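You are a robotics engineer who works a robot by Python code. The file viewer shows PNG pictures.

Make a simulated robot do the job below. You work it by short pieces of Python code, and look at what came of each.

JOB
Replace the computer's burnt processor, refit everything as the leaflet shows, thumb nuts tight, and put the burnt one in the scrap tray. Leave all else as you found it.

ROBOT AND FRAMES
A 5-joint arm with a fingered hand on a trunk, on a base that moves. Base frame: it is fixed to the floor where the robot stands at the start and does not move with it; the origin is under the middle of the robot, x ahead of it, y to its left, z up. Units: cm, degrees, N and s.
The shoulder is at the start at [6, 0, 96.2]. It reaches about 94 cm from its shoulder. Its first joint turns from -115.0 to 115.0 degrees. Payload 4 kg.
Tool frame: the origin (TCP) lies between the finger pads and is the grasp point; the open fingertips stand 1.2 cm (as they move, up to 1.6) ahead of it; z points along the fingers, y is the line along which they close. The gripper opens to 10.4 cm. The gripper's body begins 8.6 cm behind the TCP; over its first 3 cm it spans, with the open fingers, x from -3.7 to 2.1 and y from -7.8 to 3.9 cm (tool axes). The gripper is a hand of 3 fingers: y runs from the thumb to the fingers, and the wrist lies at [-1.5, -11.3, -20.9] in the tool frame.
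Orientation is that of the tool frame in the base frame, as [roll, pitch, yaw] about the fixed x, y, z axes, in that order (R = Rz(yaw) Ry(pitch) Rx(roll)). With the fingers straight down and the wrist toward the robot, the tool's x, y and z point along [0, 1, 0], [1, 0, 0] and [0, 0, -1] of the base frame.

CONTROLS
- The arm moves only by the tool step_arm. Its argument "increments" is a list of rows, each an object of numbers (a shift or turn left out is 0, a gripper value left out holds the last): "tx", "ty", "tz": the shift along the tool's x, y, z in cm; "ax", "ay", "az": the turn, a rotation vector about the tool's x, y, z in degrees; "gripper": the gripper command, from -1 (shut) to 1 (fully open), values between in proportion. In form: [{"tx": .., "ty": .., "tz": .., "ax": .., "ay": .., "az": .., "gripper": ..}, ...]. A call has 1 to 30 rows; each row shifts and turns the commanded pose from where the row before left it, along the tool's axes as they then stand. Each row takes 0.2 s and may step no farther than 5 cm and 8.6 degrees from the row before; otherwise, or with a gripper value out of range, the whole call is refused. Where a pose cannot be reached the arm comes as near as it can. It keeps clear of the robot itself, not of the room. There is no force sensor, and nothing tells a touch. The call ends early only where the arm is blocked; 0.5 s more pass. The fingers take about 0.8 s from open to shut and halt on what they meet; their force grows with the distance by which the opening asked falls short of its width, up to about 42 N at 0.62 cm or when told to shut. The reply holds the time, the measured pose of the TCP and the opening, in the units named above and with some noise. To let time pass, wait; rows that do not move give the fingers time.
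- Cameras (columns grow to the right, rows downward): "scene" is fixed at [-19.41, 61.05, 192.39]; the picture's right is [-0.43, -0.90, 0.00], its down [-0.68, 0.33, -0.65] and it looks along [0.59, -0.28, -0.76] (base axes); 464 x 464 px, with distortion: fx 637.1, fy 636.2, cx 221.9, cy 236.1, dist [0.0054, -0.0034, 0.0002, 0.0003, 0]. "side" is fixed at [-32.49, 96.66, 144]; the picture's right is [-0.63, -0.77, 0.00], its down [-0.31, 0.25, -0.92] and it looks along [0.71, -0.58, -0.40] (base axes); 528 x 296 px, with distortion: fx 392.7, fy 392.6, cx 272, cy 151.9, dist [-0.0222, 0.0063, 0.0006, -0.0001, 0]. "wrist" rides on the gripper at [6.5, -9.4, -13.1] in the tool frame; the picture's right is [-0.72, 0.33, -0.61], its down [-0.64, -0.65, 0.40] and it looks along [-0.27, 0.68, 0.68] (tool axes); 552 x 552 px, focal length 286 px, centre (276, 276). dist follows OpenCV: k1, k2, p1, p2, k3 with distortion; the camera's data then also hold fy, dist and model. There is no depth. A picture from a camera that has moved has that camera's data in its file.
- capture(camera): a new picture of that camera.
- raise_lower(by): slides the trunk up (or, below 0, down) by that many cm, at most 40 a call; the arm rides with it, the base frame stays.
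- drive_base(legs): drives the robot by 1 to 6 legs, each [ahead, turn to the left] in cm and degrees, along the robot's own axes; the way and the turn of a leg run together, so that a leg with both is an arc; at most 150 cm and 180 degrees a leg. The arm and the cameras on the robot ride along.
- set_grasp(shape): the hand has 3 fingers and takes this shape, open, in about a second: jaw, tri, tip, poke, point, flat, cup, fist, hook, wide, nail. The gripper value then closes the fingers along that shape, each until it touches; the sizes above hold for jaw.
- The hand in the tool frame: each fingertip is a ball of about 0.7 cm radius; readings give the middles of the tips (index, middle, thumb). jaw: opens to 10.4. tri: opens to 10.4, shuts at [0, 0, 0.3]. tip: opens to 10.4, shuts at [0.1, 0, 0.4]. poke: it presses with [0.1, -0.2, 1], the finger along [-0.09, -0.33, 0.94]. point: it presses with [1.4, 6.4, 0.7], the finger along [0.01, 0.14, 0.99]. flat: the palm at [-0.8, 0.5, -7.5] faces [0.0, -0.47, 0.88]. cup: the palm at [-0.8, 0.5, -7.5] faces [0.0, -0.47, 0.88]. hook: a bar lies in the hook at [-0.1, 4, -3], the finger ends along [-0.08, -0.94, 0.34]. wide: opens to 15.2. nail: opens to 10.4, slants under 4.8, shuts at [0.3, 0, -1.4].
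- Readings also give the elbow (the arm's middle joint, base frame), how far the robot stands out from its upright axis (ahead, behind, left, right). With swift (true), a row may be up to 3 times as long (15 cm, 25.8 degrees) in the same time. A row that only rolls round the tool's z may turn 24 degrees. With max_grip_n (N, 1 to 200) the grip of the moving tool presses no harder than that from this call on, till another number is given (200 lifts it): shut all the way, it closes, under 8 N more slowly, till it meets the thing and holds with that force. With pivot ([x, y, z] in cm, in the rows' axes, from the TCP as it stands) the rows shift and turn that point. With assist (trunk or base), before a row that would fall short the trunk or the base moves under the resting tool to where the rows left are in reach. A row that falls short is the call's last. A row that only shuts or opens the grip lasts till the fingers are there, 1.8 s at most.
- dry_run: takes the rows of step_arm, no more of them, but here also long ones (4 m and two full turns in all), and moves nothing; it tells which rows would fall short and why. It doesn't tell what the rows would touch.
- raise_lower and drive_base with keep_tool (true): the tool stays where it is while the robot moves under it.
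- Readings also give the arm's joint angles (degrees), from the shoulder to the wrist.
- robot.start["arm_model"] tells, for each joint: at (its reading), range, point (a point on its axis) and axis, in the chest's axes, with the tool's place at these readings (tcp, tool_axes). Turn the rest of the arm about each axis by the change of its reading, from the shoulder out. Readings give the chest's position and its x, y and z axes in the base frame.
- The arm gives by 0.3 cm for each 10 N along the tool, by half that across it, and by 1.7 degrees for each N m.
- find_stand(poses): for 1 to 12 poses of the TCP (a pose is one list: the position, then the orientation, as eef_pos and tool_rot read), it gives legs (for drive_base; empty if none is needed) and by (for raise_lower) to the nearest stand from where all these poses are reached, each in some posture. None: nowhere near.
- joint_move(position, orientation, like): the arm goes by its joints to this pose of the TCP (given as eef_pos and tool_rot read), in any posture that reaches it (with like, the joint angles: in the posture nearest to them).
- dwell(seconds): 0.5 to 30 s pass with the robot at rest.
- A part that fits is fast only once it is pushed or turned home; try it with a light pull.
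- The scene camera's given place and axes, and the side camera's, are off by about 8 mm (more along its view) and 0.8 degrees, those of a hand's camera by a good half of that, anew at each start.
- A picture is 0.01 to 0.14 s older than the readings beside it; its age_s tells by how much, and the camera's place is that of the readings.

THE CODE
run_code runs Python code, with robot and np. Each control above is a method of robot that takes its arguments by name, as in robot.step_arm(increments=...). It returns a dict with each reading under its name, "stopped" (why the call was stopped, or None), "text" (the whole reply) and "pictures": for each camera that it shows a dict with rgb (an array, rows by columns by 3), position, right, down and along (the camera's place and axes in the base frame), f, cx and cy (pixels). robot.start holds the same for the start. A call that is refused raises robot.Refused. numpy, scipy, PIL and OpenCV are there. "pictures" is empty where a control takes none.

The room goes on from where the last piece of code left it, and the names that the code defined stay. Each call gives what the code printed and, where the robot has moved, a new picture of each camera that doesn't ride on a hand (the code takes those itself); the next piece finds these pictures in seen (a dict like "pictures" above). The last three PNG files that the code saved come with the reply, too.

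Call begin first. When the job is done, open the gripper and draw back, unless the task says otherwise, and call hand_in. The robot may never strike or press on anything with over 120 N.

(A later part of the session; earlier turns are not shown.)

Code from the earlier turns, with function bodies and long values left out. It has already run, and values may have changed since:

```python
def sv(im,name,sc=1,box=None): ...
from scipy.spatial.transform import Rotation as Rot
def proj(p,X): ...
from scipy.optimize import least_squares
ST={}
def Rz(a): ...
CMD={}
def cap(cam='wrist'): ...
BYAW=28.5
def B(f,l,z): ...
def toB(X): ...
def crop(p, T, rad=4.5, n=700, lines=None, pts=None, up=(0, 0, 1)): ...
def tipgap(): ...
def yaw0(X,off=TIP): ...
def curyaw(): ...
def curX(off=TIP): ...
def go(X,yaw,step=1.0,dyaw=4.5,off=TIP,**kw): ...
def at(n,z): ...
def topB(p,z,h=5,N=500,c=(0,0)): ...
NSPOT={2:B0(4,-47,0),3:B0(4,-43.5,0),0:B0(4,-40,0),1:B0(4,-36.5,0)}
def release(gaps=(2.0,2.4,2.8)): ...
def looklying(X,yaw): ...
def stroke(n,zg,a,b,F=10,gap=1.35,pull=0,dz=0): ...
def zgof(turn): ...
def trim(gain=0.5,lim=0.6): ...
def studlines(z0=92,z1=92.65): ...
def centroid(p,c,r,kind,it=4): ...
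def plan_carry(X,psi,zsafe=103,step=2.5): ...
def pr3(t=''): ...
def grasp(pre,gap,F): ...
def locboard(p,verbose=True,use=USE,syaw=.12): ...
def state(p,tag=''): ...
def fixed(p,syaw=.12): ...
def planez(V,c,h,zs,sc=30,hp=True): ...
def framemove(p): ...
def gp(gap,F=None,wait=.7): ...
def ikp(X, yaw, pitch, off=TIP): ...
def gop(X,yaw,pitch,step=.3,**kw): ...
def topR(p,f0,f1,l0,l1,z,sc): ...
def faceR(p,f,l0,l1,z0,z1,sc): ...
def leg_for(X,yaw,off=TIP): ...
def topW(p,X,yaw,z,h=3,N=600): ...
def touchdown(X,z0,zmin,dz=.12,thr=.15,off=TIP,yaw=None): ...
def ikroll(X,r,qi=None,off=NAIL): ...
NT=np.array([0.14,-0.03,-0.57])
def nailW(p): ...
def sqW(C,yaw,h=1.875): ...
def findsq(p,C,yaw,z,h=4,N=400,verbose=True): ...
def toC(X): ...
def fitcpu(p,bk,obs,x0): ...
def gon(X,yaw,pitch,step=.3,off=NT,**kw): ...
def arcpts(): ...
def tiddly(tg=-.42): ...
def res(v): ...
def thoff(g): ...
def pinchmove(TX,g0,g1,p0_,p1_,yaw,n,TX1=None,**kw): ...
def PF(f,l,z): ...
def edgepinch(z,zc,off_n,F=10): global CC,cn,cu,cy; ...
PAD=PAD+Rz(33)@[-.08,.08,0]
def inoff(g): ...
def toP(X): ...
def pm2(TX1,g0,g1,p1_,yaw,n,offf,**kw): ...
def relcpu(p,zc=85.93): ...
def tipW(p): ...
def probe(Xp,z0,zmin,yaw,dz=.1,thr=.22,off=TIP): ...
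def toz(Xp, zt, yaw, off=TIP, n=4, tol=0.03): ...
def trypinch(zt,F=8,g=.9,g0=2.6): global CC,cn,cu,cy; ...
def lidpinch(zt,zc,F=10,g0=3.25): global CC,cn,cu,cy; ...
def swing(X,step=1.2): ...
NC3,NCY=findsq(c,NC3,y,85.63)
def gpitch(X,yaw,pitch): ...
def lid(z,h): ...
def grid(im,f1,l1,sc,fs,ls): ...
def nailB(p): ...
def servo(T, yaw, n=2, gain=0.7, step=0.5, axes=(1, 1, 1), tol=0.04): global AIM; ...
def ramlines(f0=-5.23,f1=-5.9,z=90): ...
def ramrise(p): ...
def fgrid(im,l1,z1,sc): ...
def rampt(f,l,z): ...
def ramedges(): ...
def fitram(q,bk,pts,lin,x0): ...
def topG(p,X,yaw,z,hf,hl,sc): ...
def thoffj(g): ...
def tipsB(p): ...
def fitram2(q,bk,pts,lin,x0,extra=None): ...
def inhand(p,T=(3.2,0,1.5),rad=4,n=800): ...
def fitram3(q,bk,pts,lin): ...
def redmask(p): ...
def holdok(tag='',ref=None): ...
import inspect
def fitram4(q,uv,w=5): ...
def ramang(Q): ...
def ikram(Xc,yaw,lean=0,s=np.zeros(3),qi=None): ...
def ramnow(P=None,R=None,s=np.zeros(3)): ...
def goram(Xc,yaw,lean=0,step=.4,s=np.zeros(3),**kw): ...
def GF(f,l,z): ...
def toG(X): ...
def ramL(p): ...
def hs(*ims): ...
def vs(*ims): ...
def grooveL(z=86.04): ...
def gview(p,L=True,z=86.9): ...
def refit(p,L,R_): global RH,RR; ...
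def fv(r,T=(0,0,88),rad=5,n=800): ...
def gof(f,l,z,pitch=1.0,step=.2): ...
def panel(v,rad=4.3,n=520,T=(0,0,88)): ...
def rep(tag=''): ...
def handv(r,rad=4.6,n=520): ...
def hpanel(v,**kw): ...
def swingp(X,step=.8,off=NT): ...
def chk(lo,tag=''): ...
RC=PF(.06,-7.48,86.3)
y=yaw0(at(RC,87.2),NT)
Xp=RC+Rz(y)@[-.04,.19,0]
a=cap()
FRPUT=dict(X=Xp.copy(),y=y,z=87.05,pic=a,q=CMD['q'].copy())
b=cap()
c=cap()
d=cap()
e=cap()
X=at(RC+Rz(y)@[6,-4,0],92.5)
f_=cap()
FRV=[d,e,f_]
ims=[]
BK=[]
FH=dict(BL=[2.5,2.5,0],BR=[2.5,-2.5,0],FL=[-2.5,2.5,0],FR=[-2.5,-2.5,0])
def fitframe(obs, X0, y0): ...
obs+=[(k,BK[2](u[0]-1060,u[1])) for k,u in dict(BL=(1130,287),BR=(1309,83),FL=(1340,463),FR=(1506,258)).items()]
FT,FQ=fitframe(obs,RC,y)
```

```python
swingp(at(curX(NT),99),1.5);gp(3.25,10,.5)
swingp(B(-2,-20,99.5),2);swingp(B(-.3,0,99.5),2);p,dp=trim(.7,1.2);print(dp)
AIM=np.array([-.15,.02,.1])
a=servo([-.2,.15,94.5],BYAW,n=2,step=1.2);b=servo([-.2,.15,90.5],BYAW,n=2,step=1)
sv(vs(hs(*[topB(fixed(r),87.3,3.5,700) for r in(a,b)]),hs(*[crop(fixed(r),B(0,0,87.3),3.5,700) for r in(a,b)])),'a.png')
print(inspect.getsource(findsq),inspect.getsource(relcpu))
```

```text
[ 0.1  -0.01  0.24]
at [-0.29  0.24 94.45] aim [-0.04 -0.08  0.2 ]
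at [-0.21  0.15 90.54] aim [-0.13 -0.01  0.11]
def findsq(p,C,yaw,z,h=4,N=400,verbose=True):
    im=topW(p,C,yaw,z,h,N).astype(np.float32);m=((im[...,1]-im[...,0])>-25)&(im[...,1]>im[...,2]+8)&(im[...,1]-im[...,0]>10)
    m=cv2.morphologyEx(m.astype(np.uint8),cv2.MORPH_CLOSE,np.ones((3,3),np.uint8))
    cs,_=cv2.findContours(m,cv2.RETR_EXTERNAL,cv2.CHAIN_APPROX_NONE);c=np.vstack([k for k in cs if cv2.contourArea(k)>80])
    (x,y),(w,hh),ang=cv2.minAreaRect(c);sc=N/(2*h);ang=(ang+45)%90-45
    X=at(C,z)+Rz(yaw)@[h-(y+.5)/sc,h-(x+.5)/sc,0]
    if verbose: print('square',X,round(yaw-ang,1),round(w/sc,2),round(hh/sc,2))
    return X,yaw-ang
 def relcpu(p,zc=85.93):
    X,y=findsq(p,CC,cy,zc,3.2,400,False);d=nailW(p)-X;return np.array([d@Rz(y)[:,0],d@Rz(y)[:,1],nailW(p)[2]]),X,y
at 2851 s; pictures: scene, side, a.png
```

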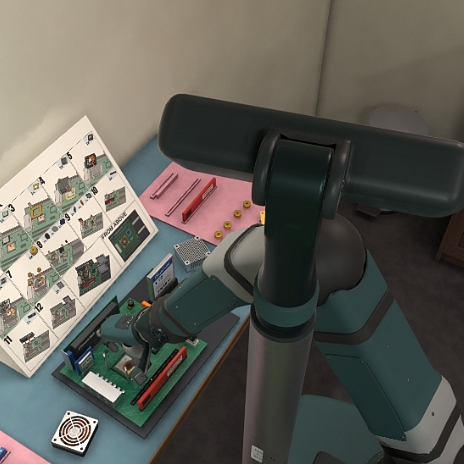

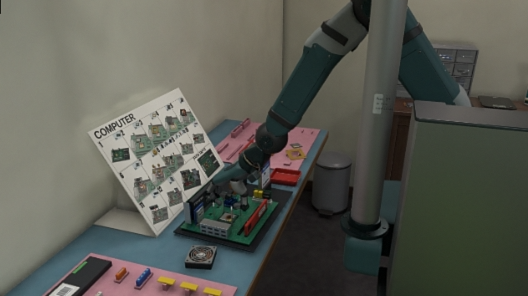

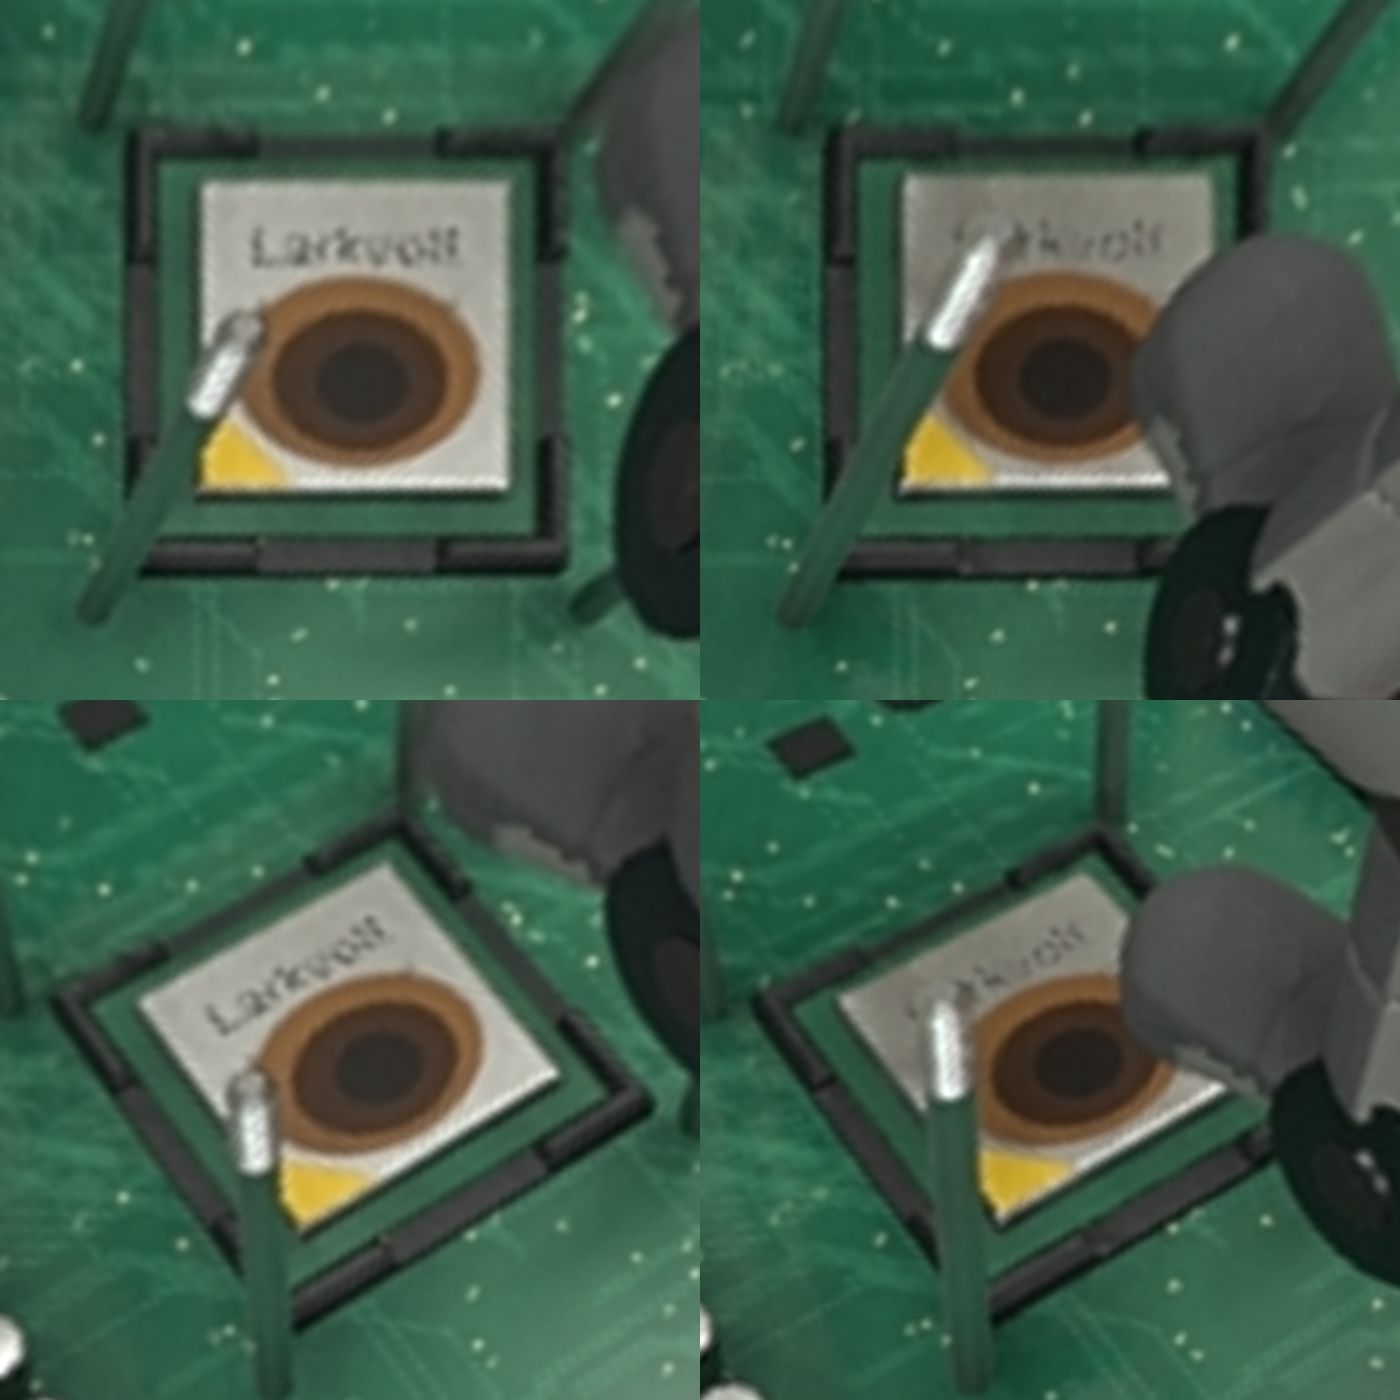

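```python
SOCKV=[a,b]
gp(2.0,10,.5);p=servo([-.2,.15,88.3],BYAW,n=2,step=.6)
for z in np.arange(87.75,87.0,-.12):
    gof(-.2,.15,z,pitch=0);ps=[cap() for _ in range(2)]
    zm=np.mean([nailW(r)[2] for r in ps]);N=np.mean([nailB(r) for r in ps],0);e=zm-curX(NT)[2];print(round(z,2),round(zm,2),N,round(e,2))
    if e>.17:break
gof(-.2,.15,87.9,pitch=0);gp(3.25,10,.5);p=rep();sv(fv(p,(0,0,87.5),3.5),'a.png')
```

```text
at [-0.23  0.19 88.24] aim [-0.13 -0.1   0.22]
87.75 87.92 [-0.28  0.11 87.81] -0.05
87.63 87.71 [-0.26  0.12 87.62] -0.14
87.51 87.74 [-0.24  0.11 87.59] 0.01
87.39 87.59 [-0.27  0.16 87.53] -0.02
87.27 87.48 [-0.26  0.11 87.37] -0.01
87.15 87.46 [-0.21  0.09 87.35] 0.09
87.03 87.46 [-0.16  0.06 87.32] 0.21
 gap 3.23 N [-0.18  0.09 87.88] err [-0.05  0.05 -0.08] tool [ 0.19  2.35 -1.3 ] [ 0.1  -2.39 -1.53] -4.71
at 2861 s; pictures: scene, side, a.png
```

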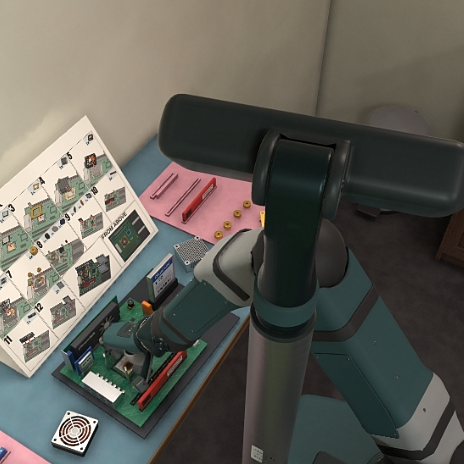

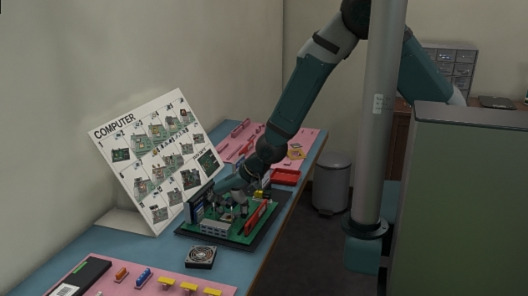

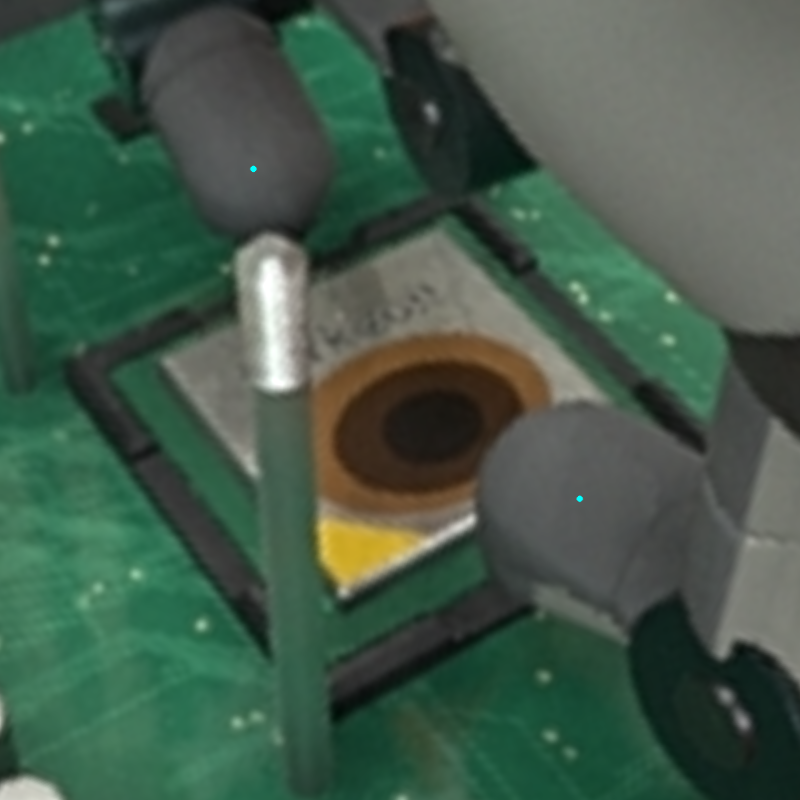

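```python
gof(-.2,.2,87.4,pitch=0);gof(-.2,.2,87.04,pitch=0,step=.12);v=[rep('down')]
gp(1.6,10,.5);v.append(rep('shut'));print(tipgap())
if ST['finger_gap']>2.3:
    gof(-.2,.2,87.4,pitch=0,step=.1);v.append(rep('up'))
    gof(-.2,.2,88.0,pitch=0,step=.15);v.append(rep('up'))
sv(hpanel(v,rad=3.4),'a.png')
```

```text
down gap 3.2 N [-0.18  0.17 87.14] err [0.02 0.12 0.03] tool [ 0.2   2.32 -1.36] [ 0.1  -2.39 -1.53] -4.71
shut gap 2.71 N [-0.04  0.18 87.08] err [ 0.12  0.09 -0.08] tool [ 0.25  2.08 -1.37] [ 0.2  -2.09 -1.49] -5.79
2.77
up gap 2.68 N [-0.08  0.19 87.32] err [ 0.02  0.13 -0.1 ] tool [ 0.25  2.08 -1.37] [ 0.13 -2.07 -1.56] -5.79
up gap 1.51 N [-0.25  0.2  87.91] err [-0.07  0.07 -0.11] tool [ 0.25  1.49 -1.29] [ 0.28 -1.51 -1.45] -4.78
at 2867 s; pictures: scene, side, a.png
```

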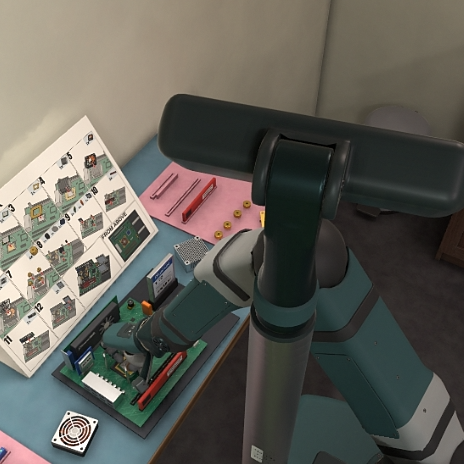

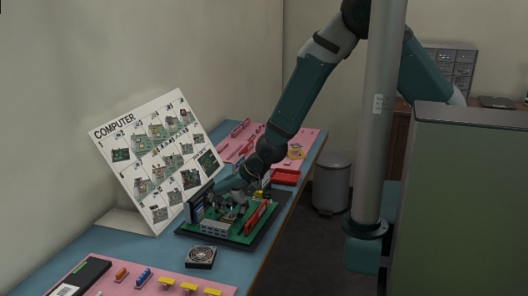

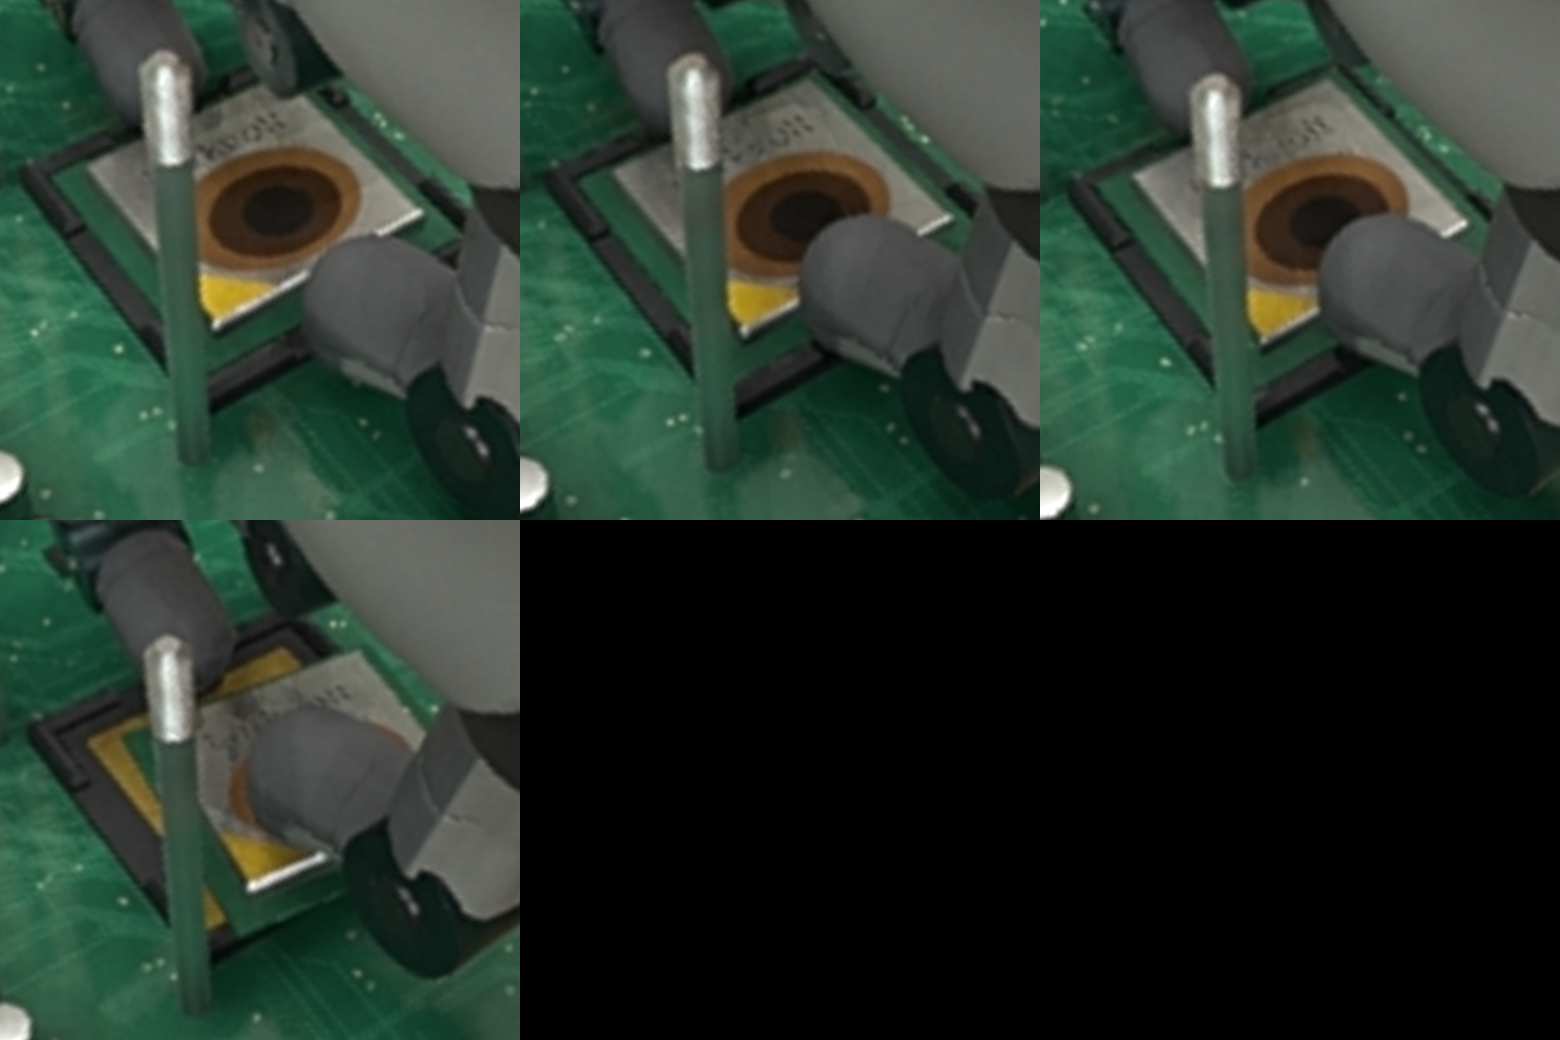

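```python
gof(-.2,.2,89,pitch=0,step=.4);gp(3.25,10,.5)
gof(-.2,.15,94.3,pitch=0,step=1);a=cap()
X=B(3,-3.5,96);go(X,yaw0(X,NT),step=1,off=NT) if False else None
X=B(0,-4,96);go(X,yaw0(X,NT),step=1,off=NT);b=cap()
X=B(-3,0,96);go(X,yaw0(X,NT),step=1,off=NT);c=cap()
CV=[fixed(r) for r in(a,b,c)];ims=[];BK=[]
for r in CV:
    ims.append(crop(r,B(-.3,-.3,87.5),3.3,530));BK.append(crop.back)
sv(vs(hs(*ims),hs(*[topB(r,87.6,3.3,530) for r in CV])),'a.png')
```

```text
at 2874 s; pictures: scene, side, a.png
```

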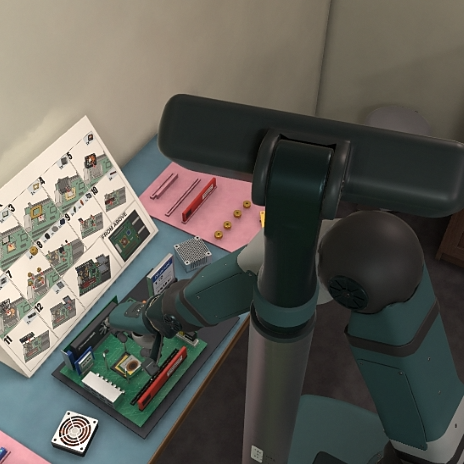

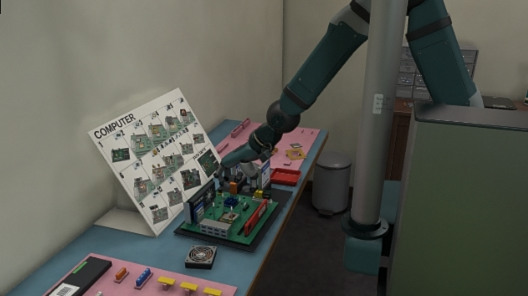

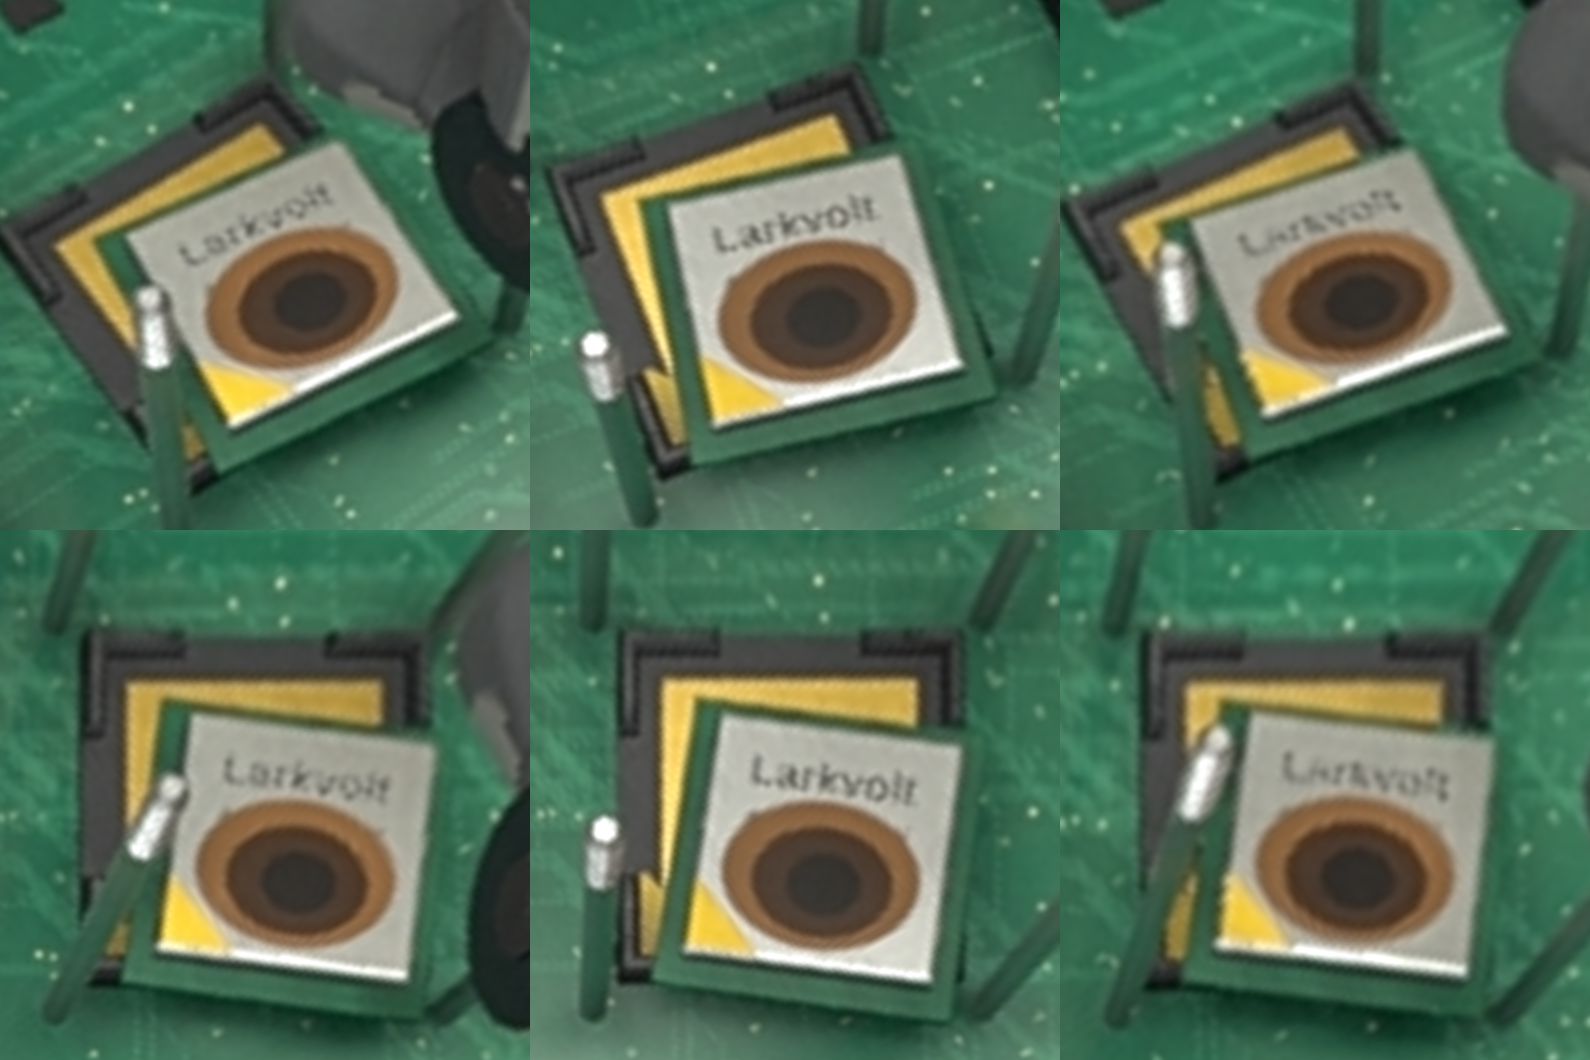

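```python
def fitsq(obs,h,X0,y0,tag='lid'):
    M=dict(BL=[h,h,0],BR=[h,-h,0],FL=[-h,h,0],FR=[-h,-h,0])
    def pose(v): return v[:3],Rz(v[5])@Rot.from_euler('yx',[-v[3],v[4]],degrees=True).as_matrix()
    def res(v):
        t,Q=pose(v);return np.concatenate([proj(o[0],t+Q@np.array(M[k]))-o[1:] for k,o in obs])
    o=least_squares(res,np.r_[X0,0,0,y0]);print(tag,o.x[:3],'B',toB(o.x[:3]),'back-up/left-up/yaw',o.x[3:],'rms',np.sqrt(np.mean(o.fun**2)).round(2));return pose(o.x)
D=[dict(BL=(128,236),BR=(337,139),FR=(459,314),FL=(232,425)),dict(BL=(667,206),BR=(898,154),FR=(963,361),FL=(714,426)),dict(BL=(1192,217),BR=(1417,149),FR=(1508,327),FL=(1264,412))]
obs=[(k,BK[i](u[0]-530*i,u[1])) for i,d in enumerate(D) for k,u in d.items()]
CT,CQ=fitsq(obs,1.55,B(0,0,87.6),BYAW)
# the same for the seated CPU (earlier pictures)
obs=[]
for r,d in zip(SOCKV,[dict(BL=(138,298),BR=(386,160),FR=(560,374),FL=(301,524)),dict(BL=(137,294),BR=(385,172),FL=(301,520))]):
    crop(fixed(r),B(0,0,87.3),3.5,700);obs+=[(k,crop.back(*u)) for k,u in d.items()]
fitsq(obs,1.55,B(0,0,87.6),BYAW,'seated');print(yaw0(CT,NT))
```

```text
lid [40.7  50.26 87.7 ] B [-0.67 -0.38 87.7 ] back-up/left-up/yaw [-6.41 -2.74 20.7 ] rms 0.48
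seated [41.36 50.93 87.18] B [ 0.23 -0.12 87.18] back-up/left-up/yaw [ 1.66  1.36 29.3 ] rms 0.28
28.46414201559189
at 2874 s; pictures: none, as the robot has not moved
```

```python
def gof(f,l,z,pitch=1.0,step=.2,yaw=None): gon(B(*(np.array([f,l,z])+AIM)),BYAW if yaw is None else yaw,pitch,step=step)
def servop(T,pitch,yaw=None,n=2,gain=.7,step=.5,axes=(1,1,1),tol=.05):
    global AIM
    for k in range(n):
        gof(*T,pitch=pitch,step=step,yaw=yaw);p=cap();e=(nailB(p)-T)*axes
        if np.abs(e).max()<tol:break
        AIM=AIM-gain*np.clip(e,-.3,.3)
    print('at',nailB(p),'aim',AIM);return p
gp(2.0,10,.5);Y=28.0;PT=-6.
servop([-.7,0,94],0,Y,1,step=1);servop([-.7,-.05,90],PT,Y,1,step=.8);p=servop([-.7,-.1,88.4],PT,Y,2,step=.5);print(p['tool'][0]-CMD['p']);v=[p]
for z in np.arange(87.85,87.1,-.11):
    gof(-.7,-.1,z,PT,yaw=Y);ps=[cap() for _ in range(2)]
    zm=np.mean([nailW(r)[2] for r in ps]);N=np.mean([nailB(r) for r in ps],0);e=zm-curX(NT)[2];print(round(z,2),round(zm,2),N,round(e,2))
    if e>.1:break
v.append(ps[-1]);gof(-.7,-.1,88.1,PT,yaw=Y);gp(3.35,10,.5);v.append(rep());sv(panel(v,3.5,T=(-.5,-.3,87.7)),'a.png')
```

```text
at [-0.65 -0.18 94.06] aim [-0.17  0.02  0.18]
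at [-0.88  0.01 90.11] aim [-0.04 -0.02  0.1 ]
at [-0.69 -0.03 88.29] aim [-0.06 -0.1   0.22]
[-0.19  0.08 -0.11]
87.85 87.88 [-0.6  -0.15 87.82] -0.19
87.74 87.82 [-0.6  -0.16 87.74] -0.14
87.63 87.71 [-0.67 -0.13 87.63] -0.14
87.52 87.65 [-0.65 -0.14 87.62] -0.09
87.41 87.7 [-0.61 -0.14 87.53] 0.07
87.3 87.72 [-0.6  -0.14 87.55] 0.2
 gap 3.31 N [-0.76 -0.18 88.09] err [-0.1  -0.05 -0.1 ] tool [ 0.2   2.41 -1.37] [ 0.17 -2.46 -1.54] -4.65
at 2887 s; pictures: scene, side, a.png
```

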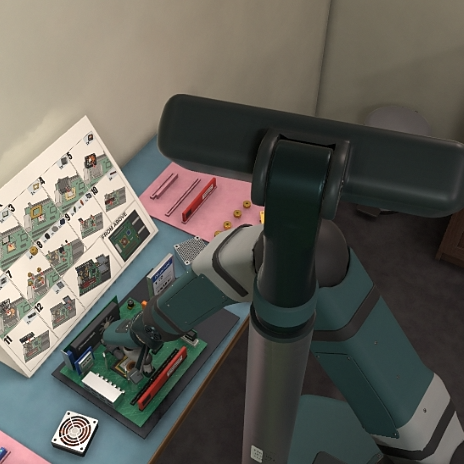

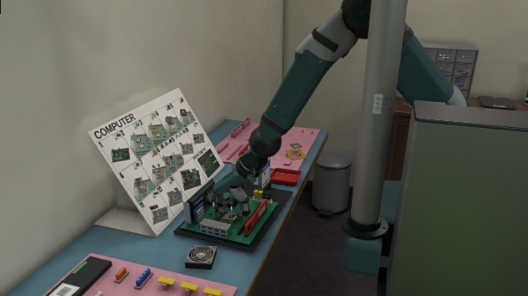

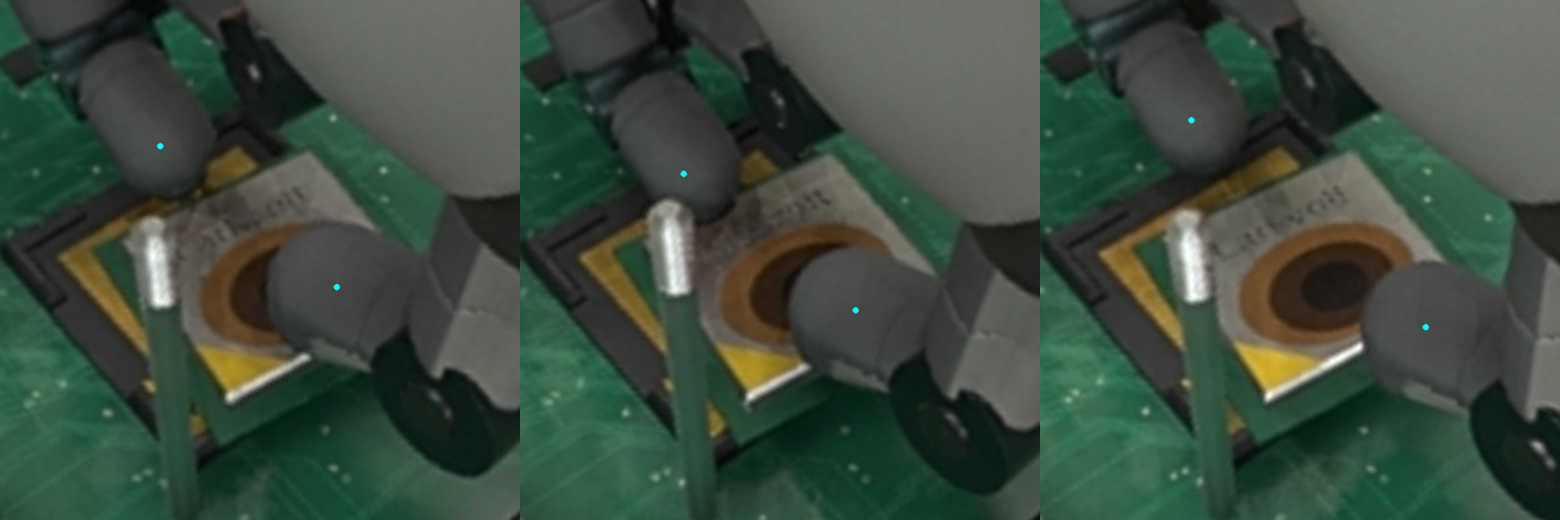

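```python
gof(-.68,-.08,87.65,PT,yaw=Y);gof(-.68,-.08,87.3,PT,step=.12,yaw=Y);v=[rep('down')]
gp(1.6,10,.5);v.append(rep('shut'));print(tipgap())
if ST['finger_gap']>2.3:
    fz=-.68+.7*np.clip(rep.N[0]+.68,-.2,.2)
    gof(fz,-.08,87.7,PT,step=.1,yaw=Y);v.append(rep('up'))
    gof(fz,-.05,88.3,PT,step=.15,yaw=Y);v.append(rep('up'))
sv(hpanel(v,rad=3.4),'a.png')
```

```text
down gap 3.31 N [-0.68 -0.13 87.29] err [-0.11  0.03 -0.13] tool [ 0.2   2.41 -1.37] [ 0.17 -2.46 -1.54] -4.73
shut gap 2.85 N [-0.68 -0.13 87.25] err [-0.12  0.03 -0.17] tool [ 0.17  2.17 -1.3 ] [ 0.16 -2.28 -1.46] -5.8
3.05
up gap 2.85 N [-0.69 -0.19 87.6 ] err [-0.14 -0.03 -0.15] tool [ 0.17  2.17 -1.3 ] [ 0.16 -2.28 -1.46] -5.88
up gap 2.84 N [-0.67 -0.1  88.32] err [-0.11  0.   -0.01] tool [ 0.17  2.17 -1.3 ] [ 0.16 -2.28 -1.46] -5.69
at 2894 s; pictures: scene, side, a.png
```

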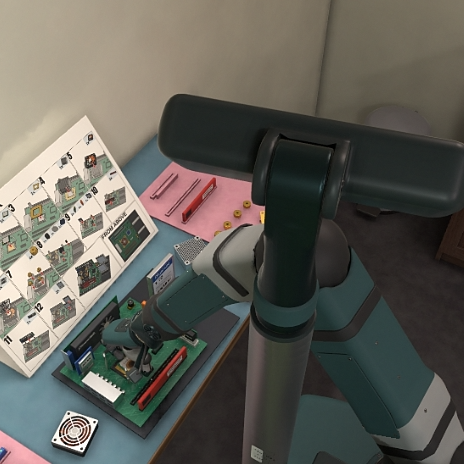

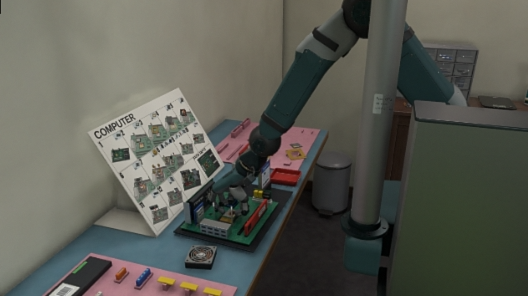

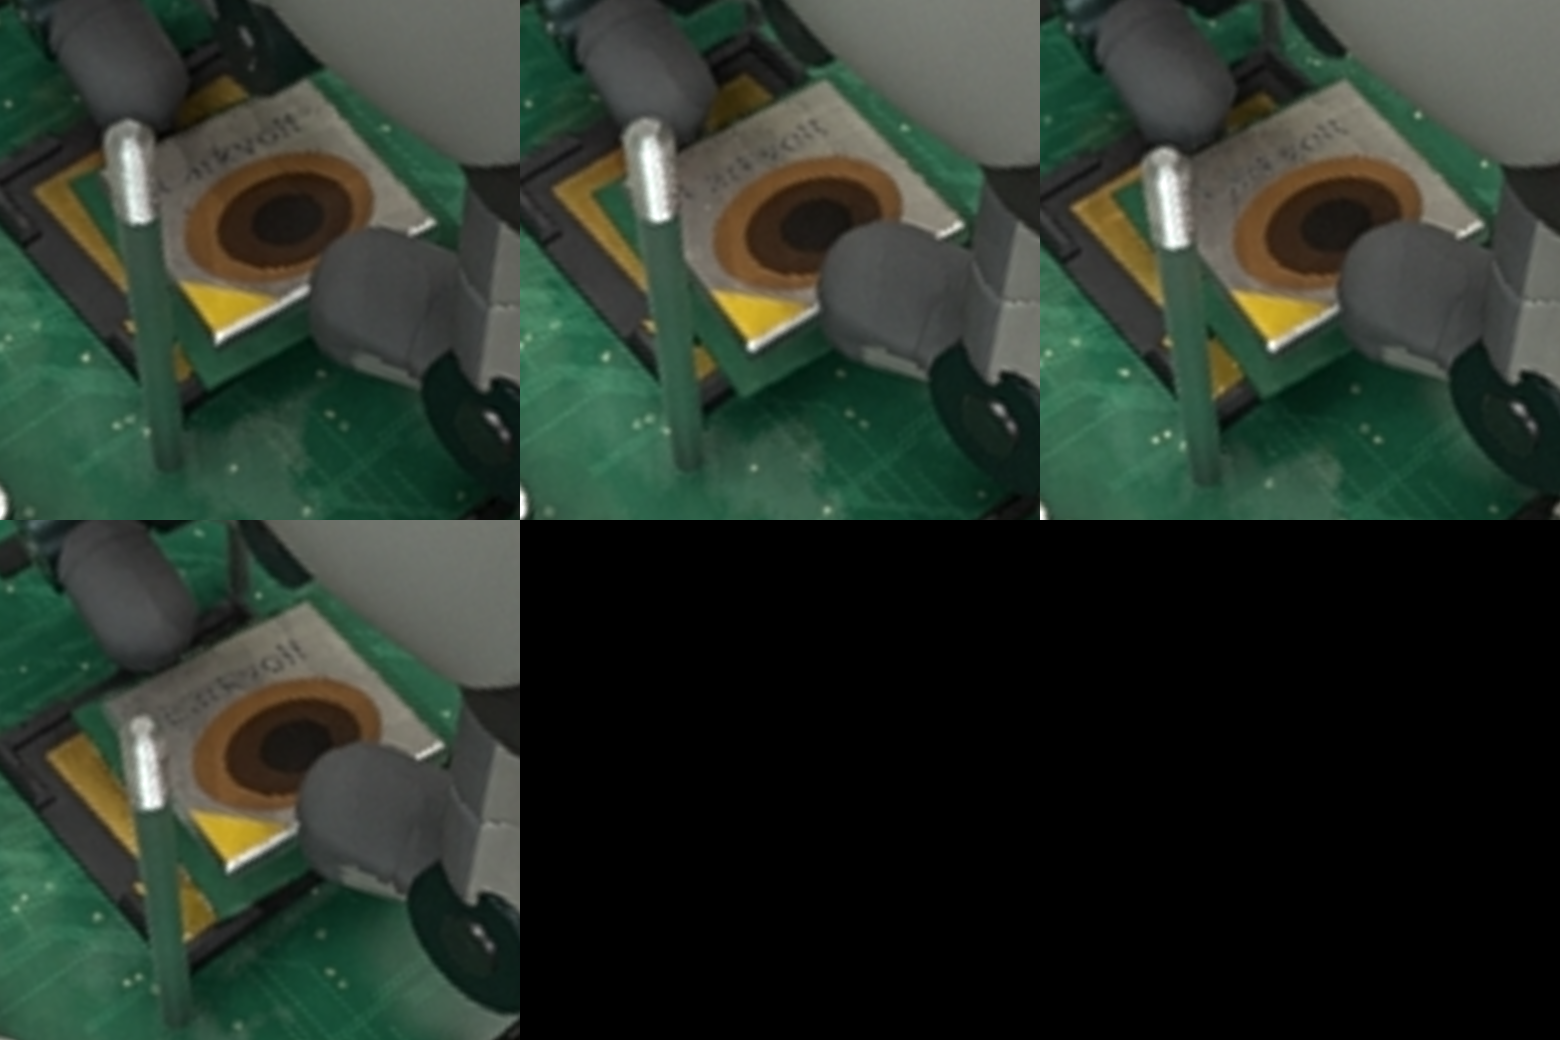

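```python
gof(-.6,.35,88.5,PT,step=.15,yaw=Y);gof(-.1,.4,89,PT/2,step=.2,yaw=BYAW);chk(2.5)
gof(-.1,.4,91.5,0,step=.4);chk(2.5);v=[cap()]
gof(-.1,.4,95,0,step=.5);chk(2.5)
swingp(B(-1.2,0,98.3),.7);chk(2.5)
swingp(B(-2,-22,98.3),1);chk(2.5)
swingp(at(PAD,93),1);chk(2.5);swingp(at(PAD,88.5),.8);chk(2.5);p,dp=trim(.6,1);v.append(p);print(dp)
y=curyaw();sv(vs(hpanel(v,rad=3.4),hs(topG(p,PAD,33,86.3,4,4,97),topG(p,nailW(p),y,nailW(p)[2]+.3,4,4,97))),'a.png')
```

```text
2.84 3.05 [-0.16  0.3  89.22]
 2.84 3.05 [-0.16  0.3  91.72]
 2.84 3.05 [-0.16  0.3  95.22]
 2.84 3.05 [-1.2  0.  98.3]
 2.81 3.07 [ -2.  -22.   98.3]
 2.89 3.08 [ -2.99 -39.14  93.  ]
 2.89 3.08 [ -2.99 -39.14  88.5 ]
[-0.04 -0.05 -0.02]
at 2912 s; pictures: scene, side, a.png
```

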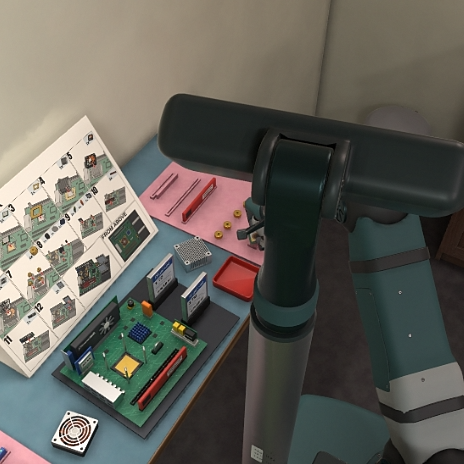

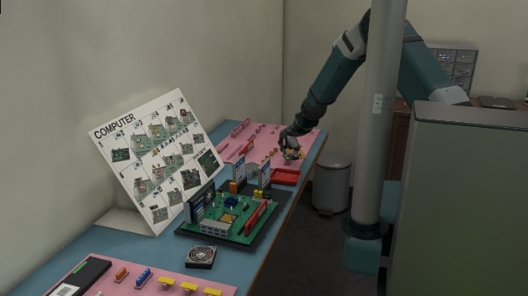

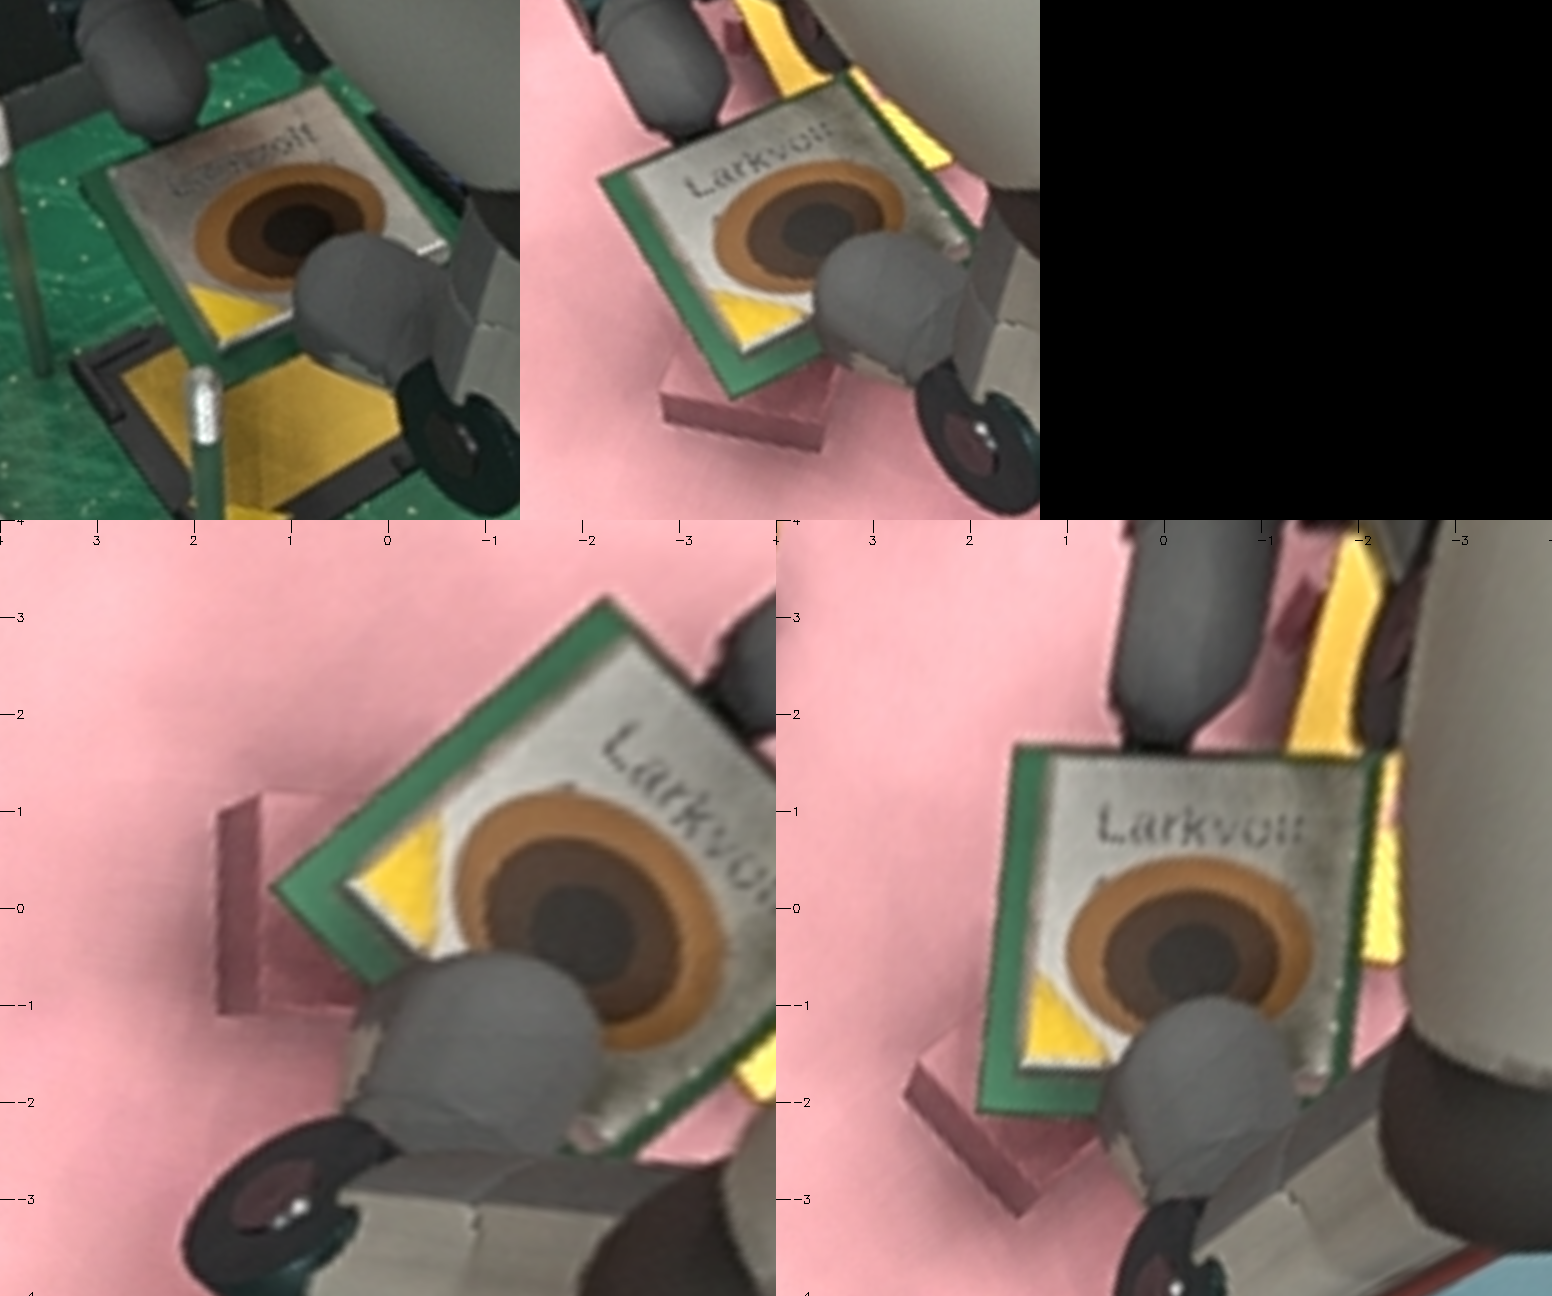

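```python
Xp=PF(.05,.45,86.3)+Rz(y)@[0,.28,0];y=yaw0(at(Xp,86.7),NT)
go(at(Xp,87.3),y,step=.5,off=NT);trim(.5)
for z in np.arange(86.85,86.2,-.1):
    go(at(Xp,z),y,step=.25,off=NT);zm=np.mean([nailW(cap())[2] for _ in range(2)]);print(round(z,2),round(zm,2),ST['finger_gap'])
    if zm-z>.1:break
go(at(Xp,zm-.03),y,off=NT);a=cap();BCPUT=dict(X=Xp.copy(),y=y,z=zm,pic=a)
gp(3.4,10,.6);b=cap();go(at(Xp,88),y,step=.3,off=NT);c=cap();BCPUT['open']=b;BCPUT['up']=c
sv(hpanel([a,b,c],rad=3.4),'a.png')
```

```text
86.85 86.78 2.86
86.75 86.74 2.86
86.65 86.72 2.86
86.55 86.5 2.86
86.45 86.51 2.86
86.35 86.47 2.87
at 2920 s; pictures: scene, side, a.png
```

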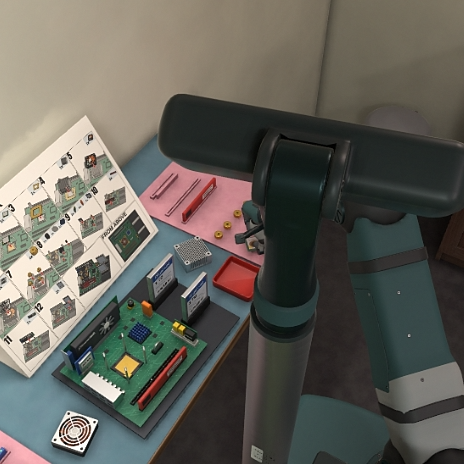

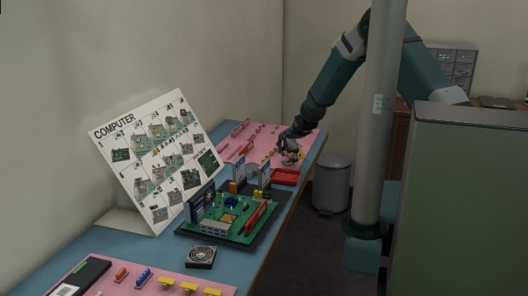

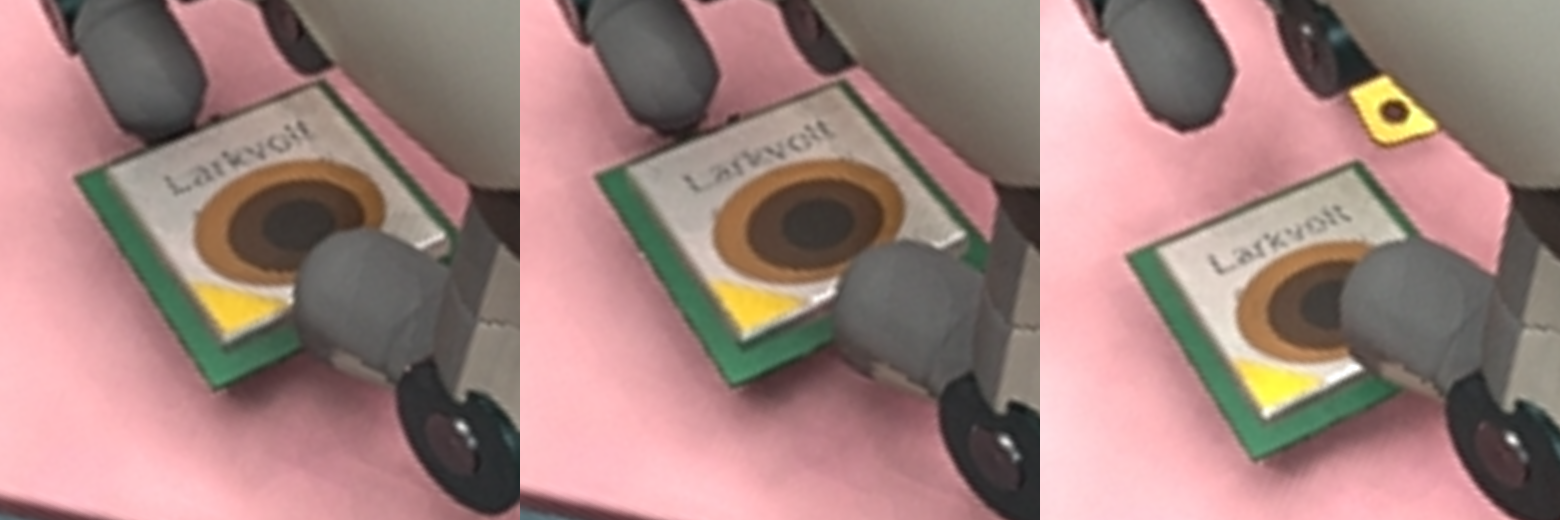

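```python
swingp(at(curX(NT),91),1);y=yaw0(at(NC3,86),NT);print(y)
swingp(at(NC3+Rz(y)@[1,-4,0],90.5),1.2);trim(.6,1);a=cap()
swingp(at(NC3+Rz(y)@[-2.0,-1.5,0],89.5),1);b=cap()
ims=[];BK=[]
for r in(a,b):
    ims.append(crop(r,at(NC3,85.9),3,700));BK.append(crop.back)
sv(vs(hs(*ims),hs(*[topG(r,NC3,NCY,85.95,3,3,116.7) for r in(a,b)])),'a.png')
```

```text
-18.7244901209932
at 2927 s; pictures: scene, side, a.png
```

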